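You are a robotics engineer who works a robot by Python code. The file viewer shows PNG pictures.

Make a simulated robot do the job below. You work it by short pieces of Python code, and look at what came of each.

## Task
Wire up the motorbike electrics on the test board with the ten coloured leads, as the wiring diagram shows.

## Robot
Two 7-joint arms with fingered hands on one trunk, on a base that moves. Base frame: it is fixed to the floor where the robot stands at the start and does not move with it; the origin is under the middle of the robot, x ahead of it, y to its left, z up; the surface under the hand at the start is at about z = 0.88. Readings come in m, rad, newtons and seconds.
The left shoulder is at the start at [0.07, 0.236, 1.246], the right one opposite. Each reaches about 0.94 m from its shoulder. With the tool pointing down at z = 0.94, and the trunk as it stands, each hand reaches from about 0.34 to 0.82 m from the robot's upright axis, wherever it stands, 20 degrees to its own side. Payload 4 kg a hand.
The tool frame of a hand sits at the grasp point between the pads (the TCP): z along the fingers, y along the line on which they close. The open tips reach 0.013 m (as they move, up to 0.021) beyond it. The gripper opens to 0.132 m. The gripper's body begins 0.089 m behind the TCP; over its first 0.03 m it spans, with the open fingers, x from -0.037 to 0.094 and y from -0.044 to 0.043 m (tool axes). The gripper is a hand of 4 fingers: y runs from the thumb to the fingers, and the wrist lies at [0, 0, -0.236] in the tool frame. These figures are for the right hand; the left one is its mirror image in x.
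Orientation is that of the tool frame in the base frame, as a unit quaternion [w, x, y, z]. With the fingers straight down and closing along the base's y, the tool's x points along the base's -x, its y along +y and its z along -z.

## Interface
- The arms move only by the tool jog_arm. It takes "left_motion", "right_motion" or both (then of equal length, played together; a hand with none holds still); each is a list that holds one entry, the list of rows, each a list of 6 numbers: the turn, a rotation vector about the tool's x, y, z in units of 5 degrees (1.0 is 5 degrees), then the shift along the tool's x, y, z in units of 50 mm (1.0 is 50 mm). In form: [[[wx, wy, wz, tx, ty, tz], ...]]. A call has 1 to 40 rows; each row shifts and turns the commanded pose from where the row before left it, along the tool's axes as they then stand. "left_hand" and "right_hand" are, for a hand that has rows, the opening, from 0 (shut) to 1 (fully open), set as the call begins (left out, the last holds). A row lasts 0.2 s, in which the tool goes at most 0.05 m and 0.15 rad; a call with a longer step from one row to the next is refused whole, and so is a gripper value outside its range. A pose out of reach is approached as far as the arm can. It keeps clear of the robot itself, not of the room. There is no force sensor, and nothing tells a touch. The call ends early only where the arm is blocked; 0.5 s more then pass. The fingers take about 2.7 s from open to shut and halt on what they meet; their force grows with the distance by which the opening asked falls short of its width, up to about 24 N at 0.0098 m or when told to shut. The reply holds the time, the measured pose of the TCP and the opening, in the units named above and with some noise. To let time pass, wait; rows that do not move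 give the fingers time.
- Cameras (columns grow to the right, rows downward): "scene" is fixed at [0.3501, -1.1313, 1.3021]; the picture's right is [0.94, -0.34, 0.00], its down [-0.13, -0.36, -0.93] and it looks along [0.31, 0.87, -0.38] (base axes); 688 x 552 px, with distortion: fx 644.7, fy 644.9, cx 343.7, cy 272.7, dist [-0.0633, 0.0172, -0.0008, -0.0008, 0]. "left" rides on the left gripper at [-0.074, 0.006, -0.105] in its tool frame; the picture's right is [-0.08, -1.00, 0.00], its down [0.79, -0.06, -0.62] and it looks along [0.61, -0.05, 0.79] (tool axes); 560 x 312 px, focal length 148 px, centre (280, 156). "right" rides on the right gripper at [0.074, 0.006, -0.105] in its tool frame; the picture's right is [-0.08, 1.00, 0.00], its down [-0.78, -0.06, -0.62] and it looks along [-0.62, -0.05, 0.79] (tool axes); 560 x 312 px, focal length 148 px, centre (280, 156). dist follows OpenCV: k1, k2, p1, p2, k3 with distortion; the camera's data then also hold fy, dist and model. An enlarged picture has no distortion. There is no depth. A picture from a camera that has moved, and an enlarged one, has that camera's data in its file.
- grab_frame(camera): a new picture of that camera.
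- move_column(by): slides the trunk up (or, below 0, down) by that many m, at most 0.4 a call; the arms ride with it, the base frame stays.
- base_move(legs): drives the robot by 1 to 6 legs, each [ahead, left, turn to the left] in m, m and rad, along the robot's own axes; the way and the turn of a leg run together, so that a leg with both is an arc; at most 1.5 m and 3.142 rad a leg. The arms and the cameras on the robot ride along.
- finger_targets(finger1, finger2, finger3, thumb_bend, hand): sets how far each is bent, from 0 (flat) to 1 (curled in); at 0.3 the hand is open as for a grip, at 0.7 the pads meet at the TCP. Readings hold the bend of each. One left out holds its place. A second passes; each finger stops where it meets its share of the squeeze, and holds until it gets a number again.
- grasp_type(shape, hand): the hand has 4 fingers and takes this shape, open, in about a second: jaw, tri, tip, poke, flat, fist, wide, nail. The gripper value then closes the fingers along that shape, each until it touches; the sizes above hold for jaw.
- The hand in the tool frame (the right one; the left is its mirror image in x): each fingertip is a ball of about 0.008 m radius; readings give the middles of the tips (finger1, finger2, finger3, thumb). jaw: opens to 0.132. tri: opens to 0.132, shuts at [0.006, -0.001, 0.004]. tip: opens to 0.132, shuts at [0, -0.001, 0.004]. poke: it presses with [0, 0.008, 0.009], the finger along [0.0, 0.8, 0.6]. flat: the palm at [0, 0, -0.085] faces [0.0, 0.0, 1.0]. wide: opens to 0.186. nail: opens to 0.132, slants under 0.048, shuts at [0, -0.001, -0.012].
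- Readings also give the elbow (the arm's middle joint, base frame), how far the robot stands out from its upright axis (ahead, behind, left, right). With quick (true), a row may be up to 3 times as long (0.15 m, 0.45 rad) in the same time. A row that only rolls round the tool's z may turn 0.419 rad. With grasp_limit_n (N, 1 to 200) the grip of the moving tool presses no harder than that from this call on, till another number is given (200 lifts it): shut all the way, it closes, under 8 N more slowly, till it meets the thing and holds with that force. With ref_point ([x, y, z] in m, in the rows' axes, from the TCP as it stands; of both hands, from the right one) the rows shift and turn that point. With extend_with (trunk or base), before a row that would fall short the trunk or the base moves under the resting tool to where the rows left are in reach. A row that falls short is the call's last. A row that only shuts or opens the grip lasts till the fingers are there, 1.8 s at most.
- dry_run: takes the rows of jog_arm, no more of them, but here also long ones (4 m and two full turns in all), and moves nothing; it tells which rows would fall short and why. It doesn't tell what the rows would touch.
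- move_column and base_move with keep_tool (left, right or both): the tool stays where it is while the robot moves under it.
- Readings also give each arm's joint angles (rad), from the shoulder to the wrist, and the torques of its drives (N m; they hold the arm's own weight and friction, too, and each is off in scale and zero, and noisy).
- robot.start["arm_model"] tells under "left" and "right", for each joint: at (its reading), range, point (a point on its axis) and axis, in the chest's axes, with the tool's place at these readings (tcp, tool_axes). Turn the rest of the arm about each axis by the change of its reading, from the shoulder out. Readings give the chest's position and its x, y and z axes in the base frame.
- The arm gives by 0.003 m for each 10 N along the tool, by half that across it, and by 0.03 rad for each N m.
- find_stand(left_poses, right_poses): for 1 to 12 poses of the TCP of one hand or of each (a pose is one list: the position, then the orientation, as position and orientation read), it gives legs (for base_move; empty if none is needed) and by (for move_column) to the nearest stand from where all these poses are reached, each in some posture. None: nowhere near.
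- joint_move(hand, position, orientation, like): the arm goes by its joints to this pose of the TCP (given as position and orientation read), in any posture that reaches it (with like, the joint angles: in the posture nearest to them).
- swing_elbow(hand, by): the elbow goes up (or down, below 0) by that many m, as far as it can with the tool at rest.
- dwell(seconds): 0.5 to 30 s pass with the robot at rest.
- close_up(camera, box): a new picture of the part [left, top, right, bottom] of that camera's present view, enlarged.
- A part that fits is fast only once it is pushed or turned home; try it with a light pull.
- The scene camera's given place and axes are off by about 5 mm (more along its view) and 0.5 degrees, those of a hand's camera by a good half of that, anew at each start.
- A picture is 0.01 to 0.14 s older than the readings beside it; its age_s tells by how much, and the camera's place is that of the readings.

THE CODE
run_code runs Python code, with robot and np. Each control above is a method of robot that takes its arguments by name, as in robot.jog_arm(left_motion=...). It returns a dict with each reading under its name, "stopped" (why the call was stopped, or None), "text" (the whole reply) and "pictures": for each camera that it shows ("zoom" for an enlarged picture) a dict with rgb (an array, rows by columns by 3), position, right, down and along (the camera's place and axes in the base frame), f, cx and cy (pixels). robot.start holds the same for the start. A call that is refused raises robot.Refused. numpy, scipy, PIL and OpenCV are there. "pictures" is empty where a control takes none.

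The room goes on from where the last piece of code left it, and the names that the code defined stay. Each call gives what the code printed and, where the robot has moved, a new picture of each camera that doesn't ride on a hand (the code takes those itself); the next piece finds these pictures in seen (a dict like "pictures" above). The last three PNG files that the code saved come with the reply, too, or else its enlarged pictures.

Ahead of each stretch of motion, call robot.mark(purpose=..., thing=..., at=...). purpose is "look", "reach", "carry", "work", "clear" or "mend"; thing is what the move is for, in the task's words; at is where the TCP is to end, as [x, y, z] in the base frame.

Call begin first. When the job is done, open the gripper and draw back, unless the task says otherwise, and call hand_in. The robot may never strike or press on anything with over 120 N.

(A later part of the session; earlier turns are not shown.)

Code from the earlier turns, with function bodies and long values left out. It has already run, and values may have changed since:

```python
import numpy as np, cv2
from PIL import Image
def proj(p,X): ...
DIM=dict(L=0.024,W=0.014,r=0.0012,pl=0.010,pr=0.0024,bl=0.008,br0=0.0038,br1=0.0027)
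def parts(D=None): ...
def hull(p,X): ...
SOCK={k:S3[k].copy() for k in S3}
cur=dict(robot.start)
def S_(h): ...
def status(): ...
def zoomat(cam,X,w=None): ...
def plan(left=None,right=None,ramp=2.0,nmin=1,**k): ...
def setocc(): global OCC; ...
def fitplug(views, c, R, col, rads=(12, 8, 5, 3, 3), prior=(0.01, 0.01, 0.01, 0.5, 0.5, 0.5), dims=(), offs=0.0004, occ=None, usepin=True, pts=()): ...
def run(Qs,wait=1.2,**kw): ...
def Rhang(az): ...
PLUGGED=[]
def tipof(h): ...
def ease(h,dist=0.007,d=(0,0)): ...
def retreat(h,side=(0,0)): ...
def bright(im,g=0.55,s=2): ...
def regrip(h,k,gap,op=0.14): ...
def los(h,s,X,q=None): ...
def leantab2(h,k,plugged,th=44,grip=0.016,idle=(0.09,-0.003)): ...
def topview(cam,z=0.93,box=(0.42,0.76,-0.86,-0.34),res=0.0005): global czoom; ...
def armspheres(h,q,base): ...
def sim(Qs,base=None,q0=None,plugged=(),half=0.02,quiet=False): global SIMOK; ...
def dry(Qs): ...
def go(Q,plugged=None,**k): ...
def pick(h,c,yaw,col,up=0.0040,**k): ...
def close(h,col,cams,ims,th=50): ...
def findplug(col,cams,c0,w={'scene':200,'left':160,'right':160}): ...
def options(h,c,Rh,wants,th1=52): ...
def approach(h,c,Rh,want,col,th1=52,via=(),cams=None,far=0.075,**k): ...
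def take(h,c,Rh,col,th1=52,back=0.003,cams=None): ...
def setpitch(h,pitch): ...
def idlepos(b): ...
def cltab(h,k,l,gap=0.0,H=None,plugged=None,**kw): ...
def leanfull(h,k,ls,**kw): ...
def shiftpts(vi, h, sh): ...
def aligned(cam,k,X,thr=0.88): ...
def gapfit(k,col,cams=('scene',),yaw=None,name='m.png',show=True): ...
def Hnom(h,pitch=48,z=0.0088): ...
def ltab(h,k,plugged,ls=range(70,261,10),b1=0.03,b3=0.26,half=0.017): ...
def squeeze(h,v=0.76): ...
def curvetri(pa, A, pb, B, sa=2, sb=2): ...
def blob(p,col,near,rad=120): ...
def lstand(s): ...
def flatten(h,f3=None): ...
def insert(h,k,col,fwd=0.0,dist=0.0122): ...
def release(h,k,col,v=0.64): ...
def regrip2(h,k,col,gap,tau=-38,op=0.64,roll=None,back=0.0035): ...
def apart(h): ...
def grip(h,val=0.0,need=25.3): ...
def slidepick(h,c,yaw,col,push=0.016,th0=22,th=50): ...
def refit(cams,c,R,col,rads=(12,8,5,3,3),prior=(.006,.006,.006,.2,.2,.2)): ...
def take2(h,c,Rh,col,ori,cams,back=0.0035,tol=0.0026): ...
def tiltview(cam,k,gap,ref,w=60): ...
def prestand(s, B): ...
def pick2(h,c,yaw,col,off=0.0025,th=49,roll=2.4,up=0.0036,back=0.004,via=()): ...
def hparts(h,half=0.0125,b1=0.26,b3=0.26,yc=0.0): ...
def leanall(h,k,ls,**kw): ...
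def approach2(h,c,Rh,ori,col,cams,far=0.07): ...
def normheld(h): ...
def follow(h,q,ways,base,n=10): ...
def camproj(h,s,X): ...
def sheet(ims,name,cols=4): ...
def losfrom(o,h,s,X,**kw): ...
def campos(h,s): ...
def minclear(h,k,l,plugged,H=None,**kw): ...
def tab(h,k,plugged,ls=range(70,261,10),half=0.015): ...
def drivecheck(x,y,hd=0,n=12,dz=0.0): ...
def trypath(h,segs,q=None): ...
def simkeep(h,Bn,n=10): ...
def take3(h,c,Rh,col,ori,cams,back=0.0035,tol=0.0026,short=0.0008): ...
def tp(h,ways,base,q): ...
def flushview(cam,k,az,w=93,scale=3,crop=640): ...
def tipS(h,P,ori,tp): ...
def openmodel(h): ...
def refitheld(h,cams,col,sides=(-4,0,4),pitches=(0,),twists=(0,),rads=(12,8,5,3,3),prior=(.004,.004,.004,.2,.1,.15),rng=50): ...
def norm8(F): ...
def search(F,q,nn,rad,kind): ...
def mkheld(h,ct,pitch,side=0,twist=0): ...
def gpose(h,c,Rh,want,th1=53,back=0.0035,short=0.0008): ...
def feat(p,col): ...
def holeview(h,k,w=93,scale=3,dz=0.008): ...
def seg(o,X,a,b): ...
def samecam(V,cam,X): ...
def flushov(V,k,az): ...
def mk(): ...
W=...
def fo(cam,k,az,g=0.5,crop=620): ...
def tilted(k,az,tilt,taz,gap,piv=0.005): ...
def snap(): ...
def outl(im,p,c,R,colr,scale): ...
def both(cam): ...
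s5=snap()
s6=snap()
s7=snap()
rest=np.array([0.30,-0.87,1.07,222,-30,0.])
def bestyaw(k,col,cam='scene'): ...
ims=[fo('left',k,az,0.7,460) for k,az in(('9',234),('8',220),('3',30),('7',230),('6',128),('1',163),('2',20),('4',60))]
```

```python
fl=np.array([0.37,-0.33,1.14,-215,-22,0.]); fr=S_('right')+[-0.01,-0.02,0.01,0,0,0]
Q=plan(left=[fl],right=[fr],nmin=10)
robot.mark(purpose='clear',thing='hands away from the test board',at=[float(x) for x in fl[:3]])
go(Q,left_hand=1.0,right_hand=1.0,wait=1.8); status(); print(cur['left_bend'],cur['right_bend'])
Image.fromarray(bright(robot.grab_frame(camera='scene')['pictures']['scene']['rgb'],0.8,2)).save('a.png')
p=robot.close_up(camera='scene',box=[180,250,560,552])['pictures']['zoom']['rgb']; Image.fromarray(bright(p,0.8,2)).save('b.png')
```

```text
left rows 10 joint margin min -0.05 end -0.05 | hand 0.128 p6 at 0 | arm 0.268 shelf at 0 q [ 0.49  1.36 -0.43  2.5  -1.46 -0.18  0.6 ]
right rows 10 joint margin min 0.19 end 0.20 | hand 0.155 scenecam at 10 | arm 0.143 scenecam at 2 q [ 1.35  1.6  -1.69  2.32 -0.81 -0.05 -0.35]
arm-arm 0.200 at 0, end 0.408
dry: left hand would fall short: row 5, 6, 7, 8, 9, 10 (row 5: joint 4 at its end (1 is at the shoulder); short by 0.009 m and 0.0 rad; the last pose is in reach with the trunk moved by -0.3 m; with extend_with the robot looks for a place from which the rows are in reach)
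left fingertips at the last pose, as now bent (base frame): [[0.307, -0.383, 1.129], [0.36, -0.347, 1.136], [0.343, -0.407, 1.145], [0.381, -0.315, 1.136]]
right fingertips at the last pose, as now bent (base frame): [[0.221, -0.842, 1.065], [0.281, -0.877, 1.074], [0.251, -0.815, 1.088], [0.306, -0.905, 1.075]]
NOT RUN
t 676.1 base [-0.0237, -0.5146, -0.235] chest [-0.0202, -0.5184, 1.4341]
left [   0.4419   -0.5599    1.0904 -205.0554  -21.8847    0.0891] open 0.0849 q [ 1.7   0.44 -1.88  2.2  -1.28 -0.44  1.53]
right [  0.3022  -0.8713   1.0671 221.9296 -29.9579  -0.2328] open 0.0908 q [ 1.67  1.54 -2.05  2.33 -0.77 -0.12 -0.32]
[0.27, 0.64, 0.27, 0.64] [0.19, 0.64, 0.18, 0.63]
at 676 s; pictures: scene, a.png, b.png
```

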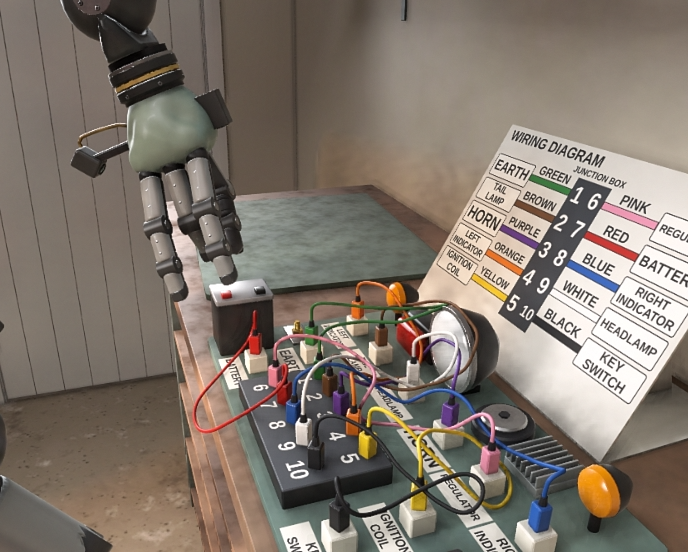

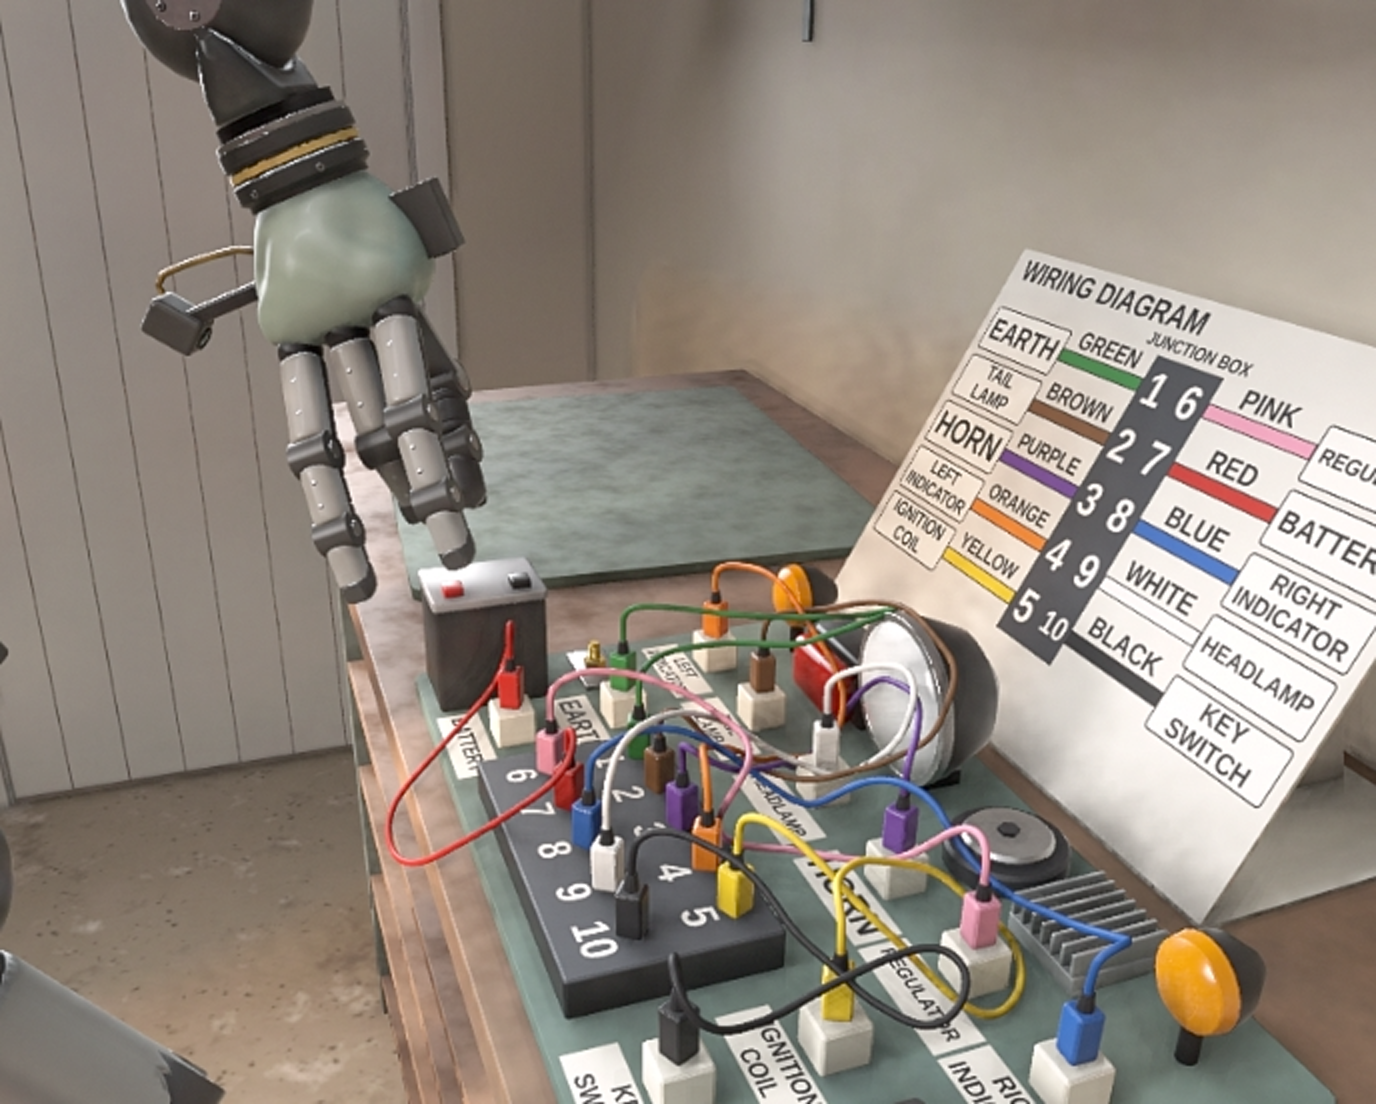

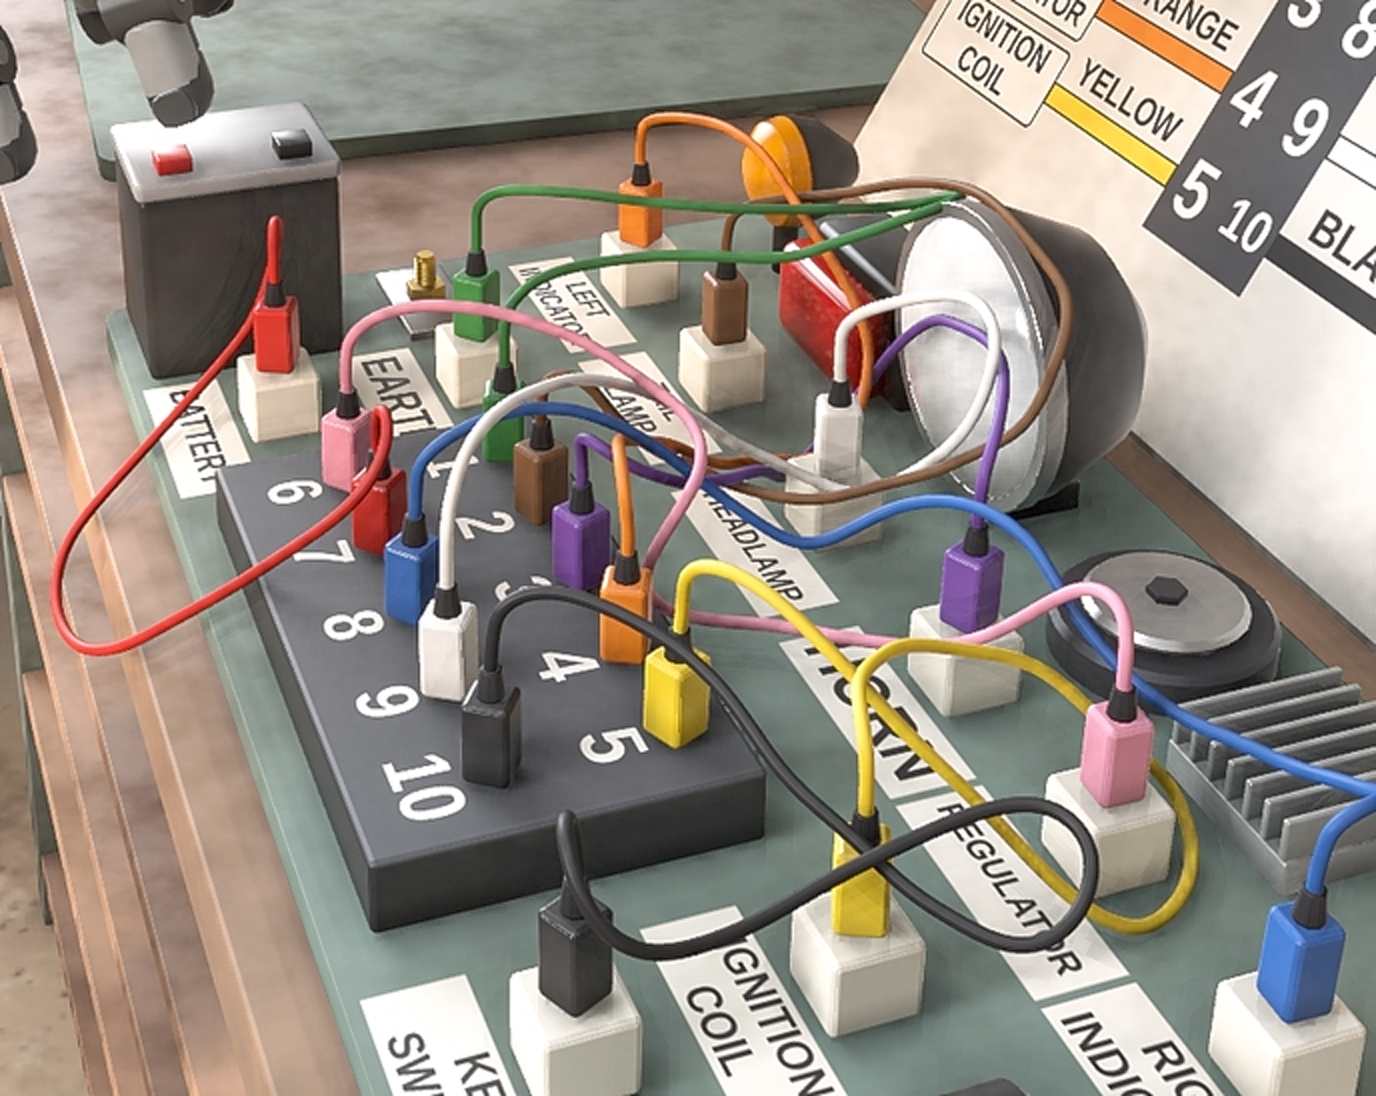

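```python
for fl in([0.44,-0.20,1.13,-222,-15,0.],[0.47,-0.20,1.13,-222,-15,0.],[0.50,-0.22,1.14,-222,-15,0.]):
    fl=np.array(fl); Q=plan(left=[fl],right=[fr],nmin=11); sim(Q,plugged=PLUGGED)
    if dry(Q) and SIMOK:
        robot.mark(purpose='clear',thing='hands away from the test board',at=[float(x) for x in fl[:3]])
        run(Q,left_hand=1.0,right_hand=1.0,wait=1.5); break
status(); print(cur['left_bend'],cur['right_bend'])
A=[];Bb=[]
for col,(a,b) in W.items():
    for k,L_ in((a,A),(b,Bb)):
        p=zoomat('scene',SOCK[k]+[0,0,0.014]); q=dict(p); q['rgb']=(255*(p['rgb']/255.)**0.7).astype(np.uint8); im=cv2.resize(q['rgb'],None,fx=2,fy=2,interpolation=cv2.INTER_CUBIC); c_=SOCK[k]+[0,0,DIM['L']/2]
        uv,_=hull(p,parts()[2]@Rhang(0).T+c_); cv2.polylines(im,[np.round(((uv+.5)*2-.5)*16).astype(np.int32)],True,(0,255,0),1,cv2.LINE_AA,4)
        u_=(proj(p,c_+[0,0,0.002])[0]+.5)*2; im=cv2.getRectSubPix(im,(380,470),(float(u_[0]),float(u_[1]))); cv2.putText(im,k,(6,26),cv2.FONT_HERSHEY_SIMPLEX,0.9,(0,255,0),2); L_.append(im)
Image.fromarray(np.vstack([np.hstack(A[:5]),np.hstack(A[5:])])).save('a.png'); Image.fromarray(np.vstack([np.hstack(Bb[:5]),np.hstack(Bb[5:])])).save('b.png')
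```

```text
left rows 12 joint margin min 0.09 end 0.13 | hand 0.116 bat at 4 | arm 0.261 bat at 3 q [ 1.73  1.7  -1.72  2.28 -1.33 -0.03  0.07]
right rows 12 joint margin min 0.19 end 0.20 | hand 0.155 scenecam at 12 | arm 0.143 scenecam at 2 q [ 1.31  1.6  -1.65  2.32 -0.81 -0.05 -0.35]
arm-arm 0.200 at 0, end 0.549
dry ok
left at [   0.4411   -0.2013    1.1299 -221.9268  -14.9949    0.2439] err mm [ 1.1 -1.3 -0.1] deg [0.07 0.01 0.24] settled [ 1.   0.6 -0.8] open 0.1316 t 679.6
right at [  0.2914  -0.8911   1.0782 222.0779 -29.8802  -0.056 ] err mm [-0.8  0.2  1.1] deg [0.15 0.08 0.18] settled [-0.   0.1  0.8] open 0.1317 t 679.6
t 679.6 base [-0.0237, -0.5146, -0.235] chest [-0.0223, -0.5182, 1.431]
left [   0.4411   -0.2013    1.1299 -221.9268  -14.9949    0.2439] open 0.1316 q [ 1.9   1.7  -1.85  2.29 -1.38 -0.02  0.09]
right [  0.2914  -0.8911   1.0782 222.0779 -29.8802  -0.056 ] open 0.1317 q [ 1.7   1.62 -2.    2.33 -0.85 -0.05 -0.35]
[0.01, 0.3, 0.02, 0.3] [0.01, 0.3, 0.07, 0.27]
at 680 s; pictures: scene, a.png, b.png
```

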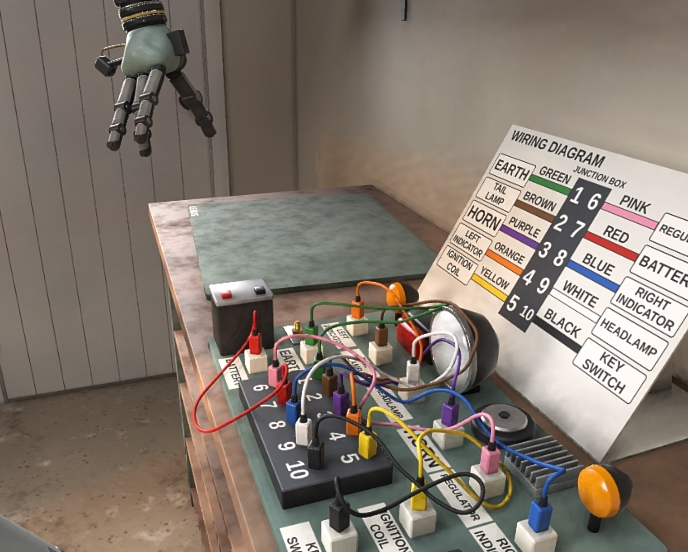

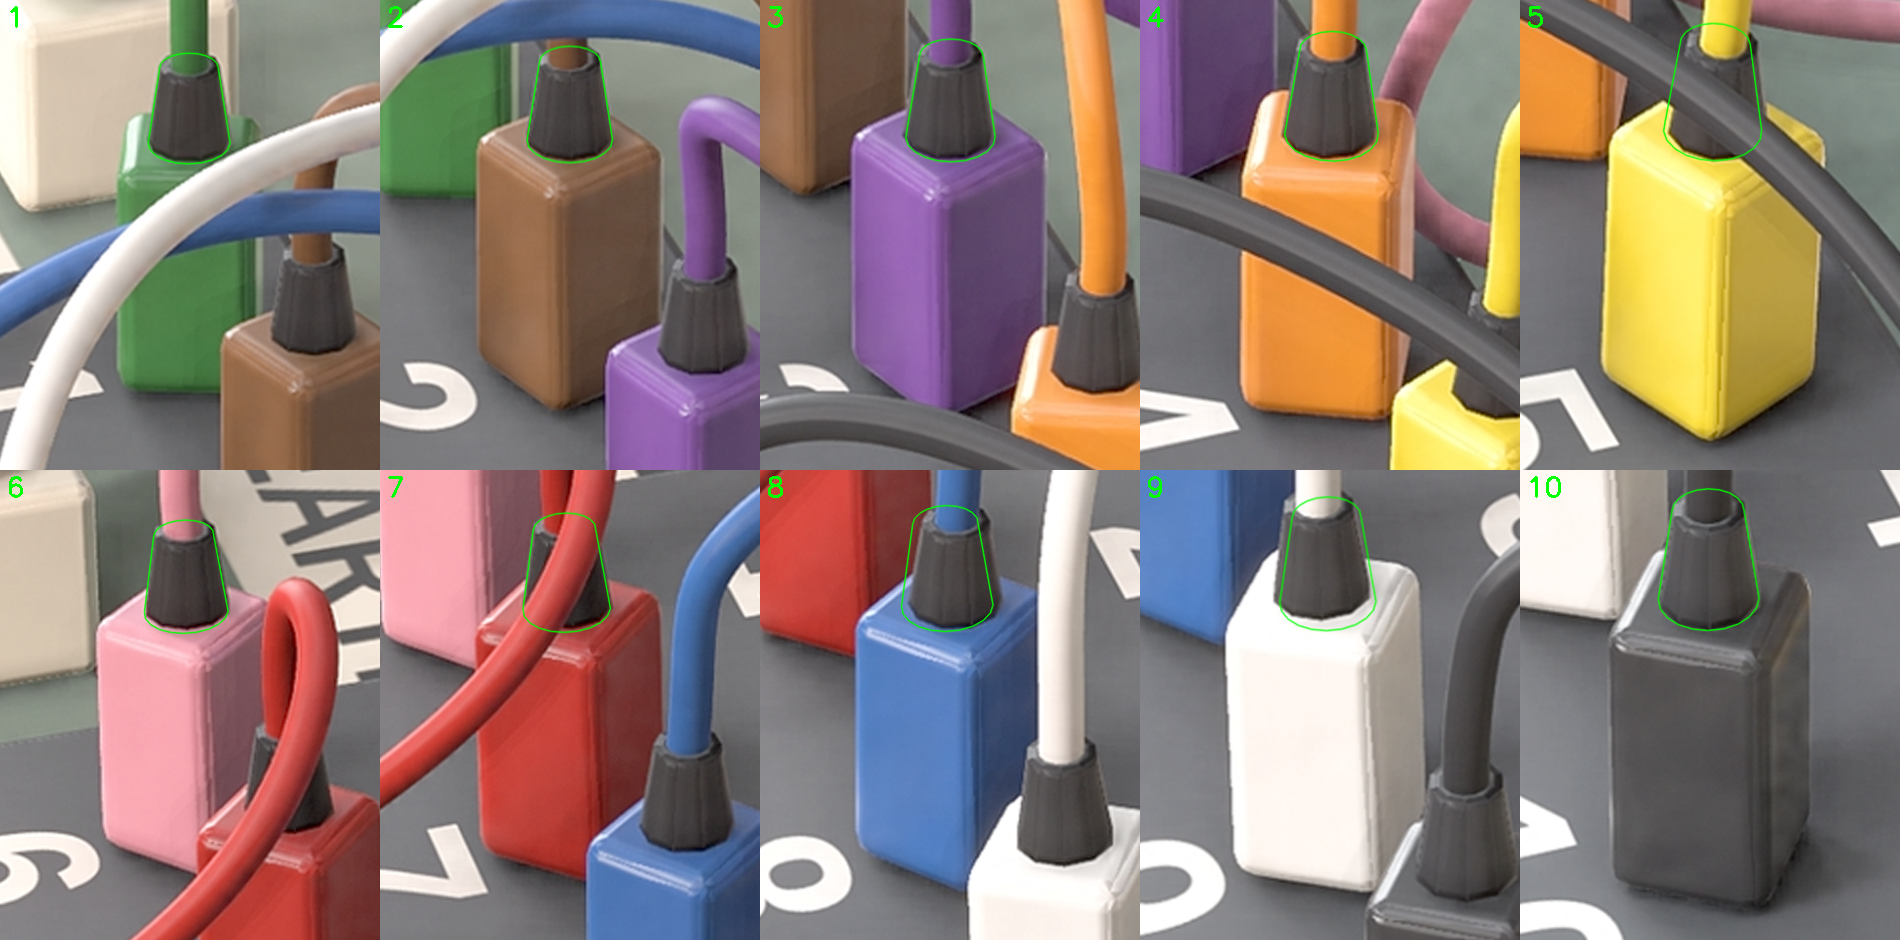

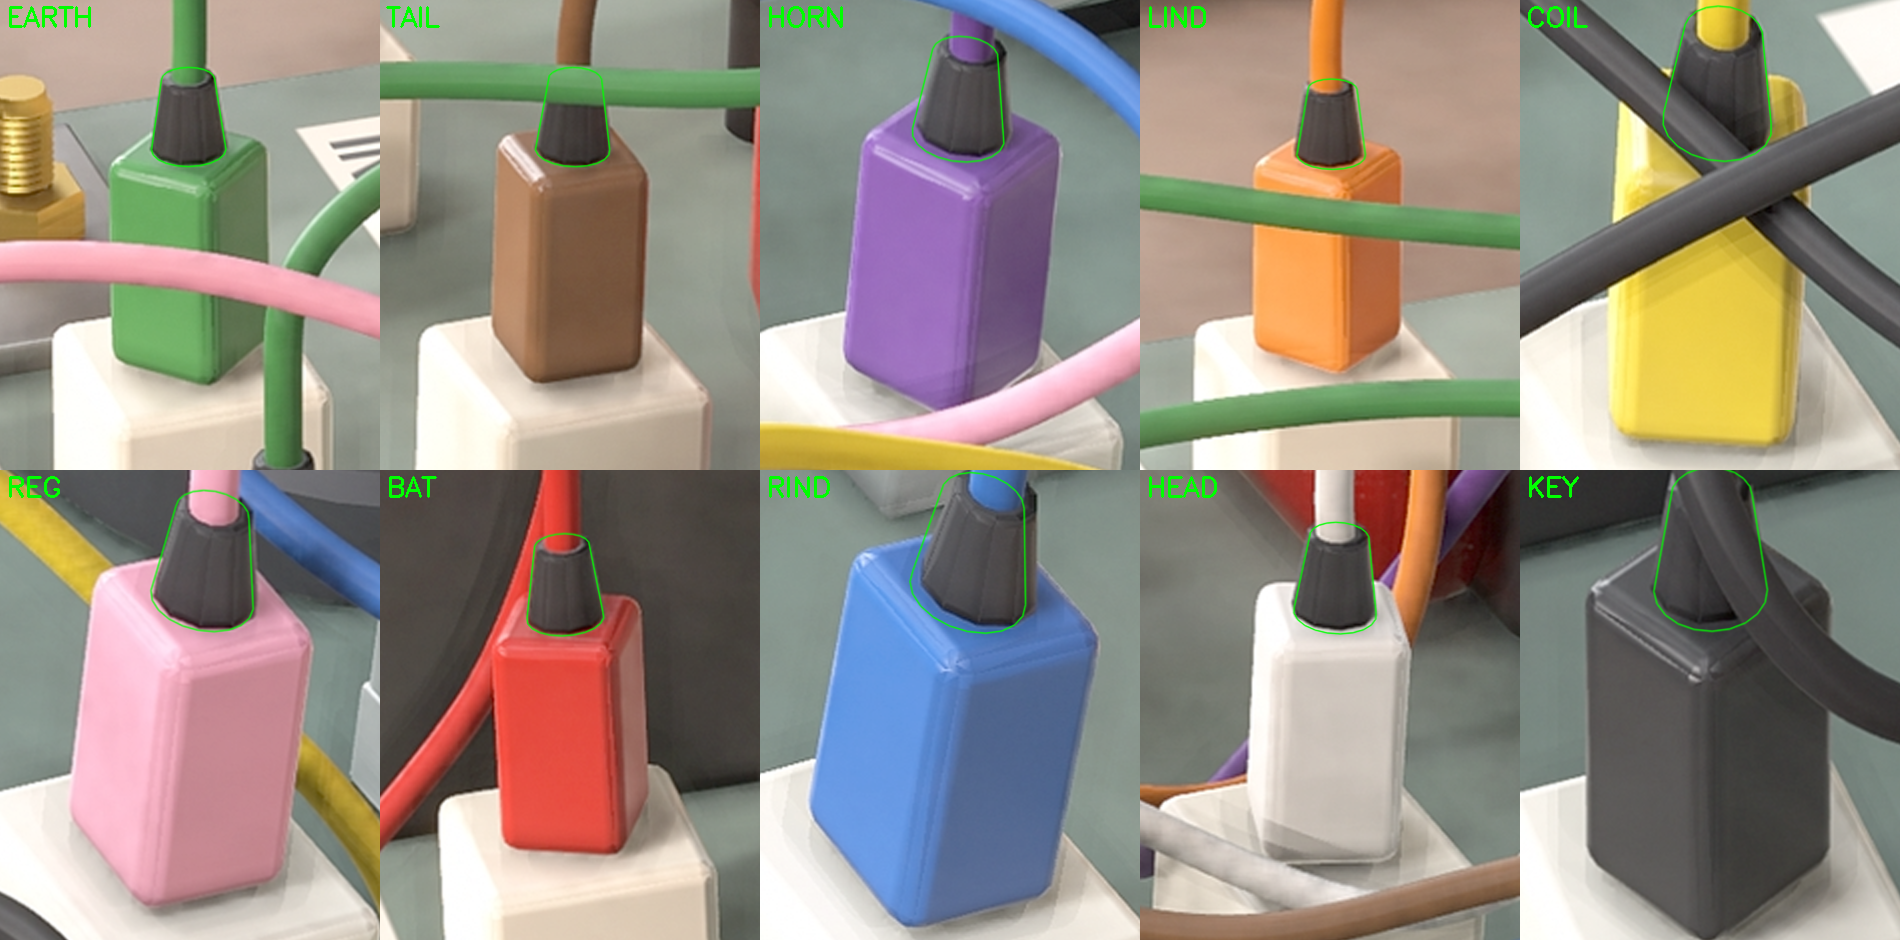

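Request:
hand_in()

```text
Handed in.
```

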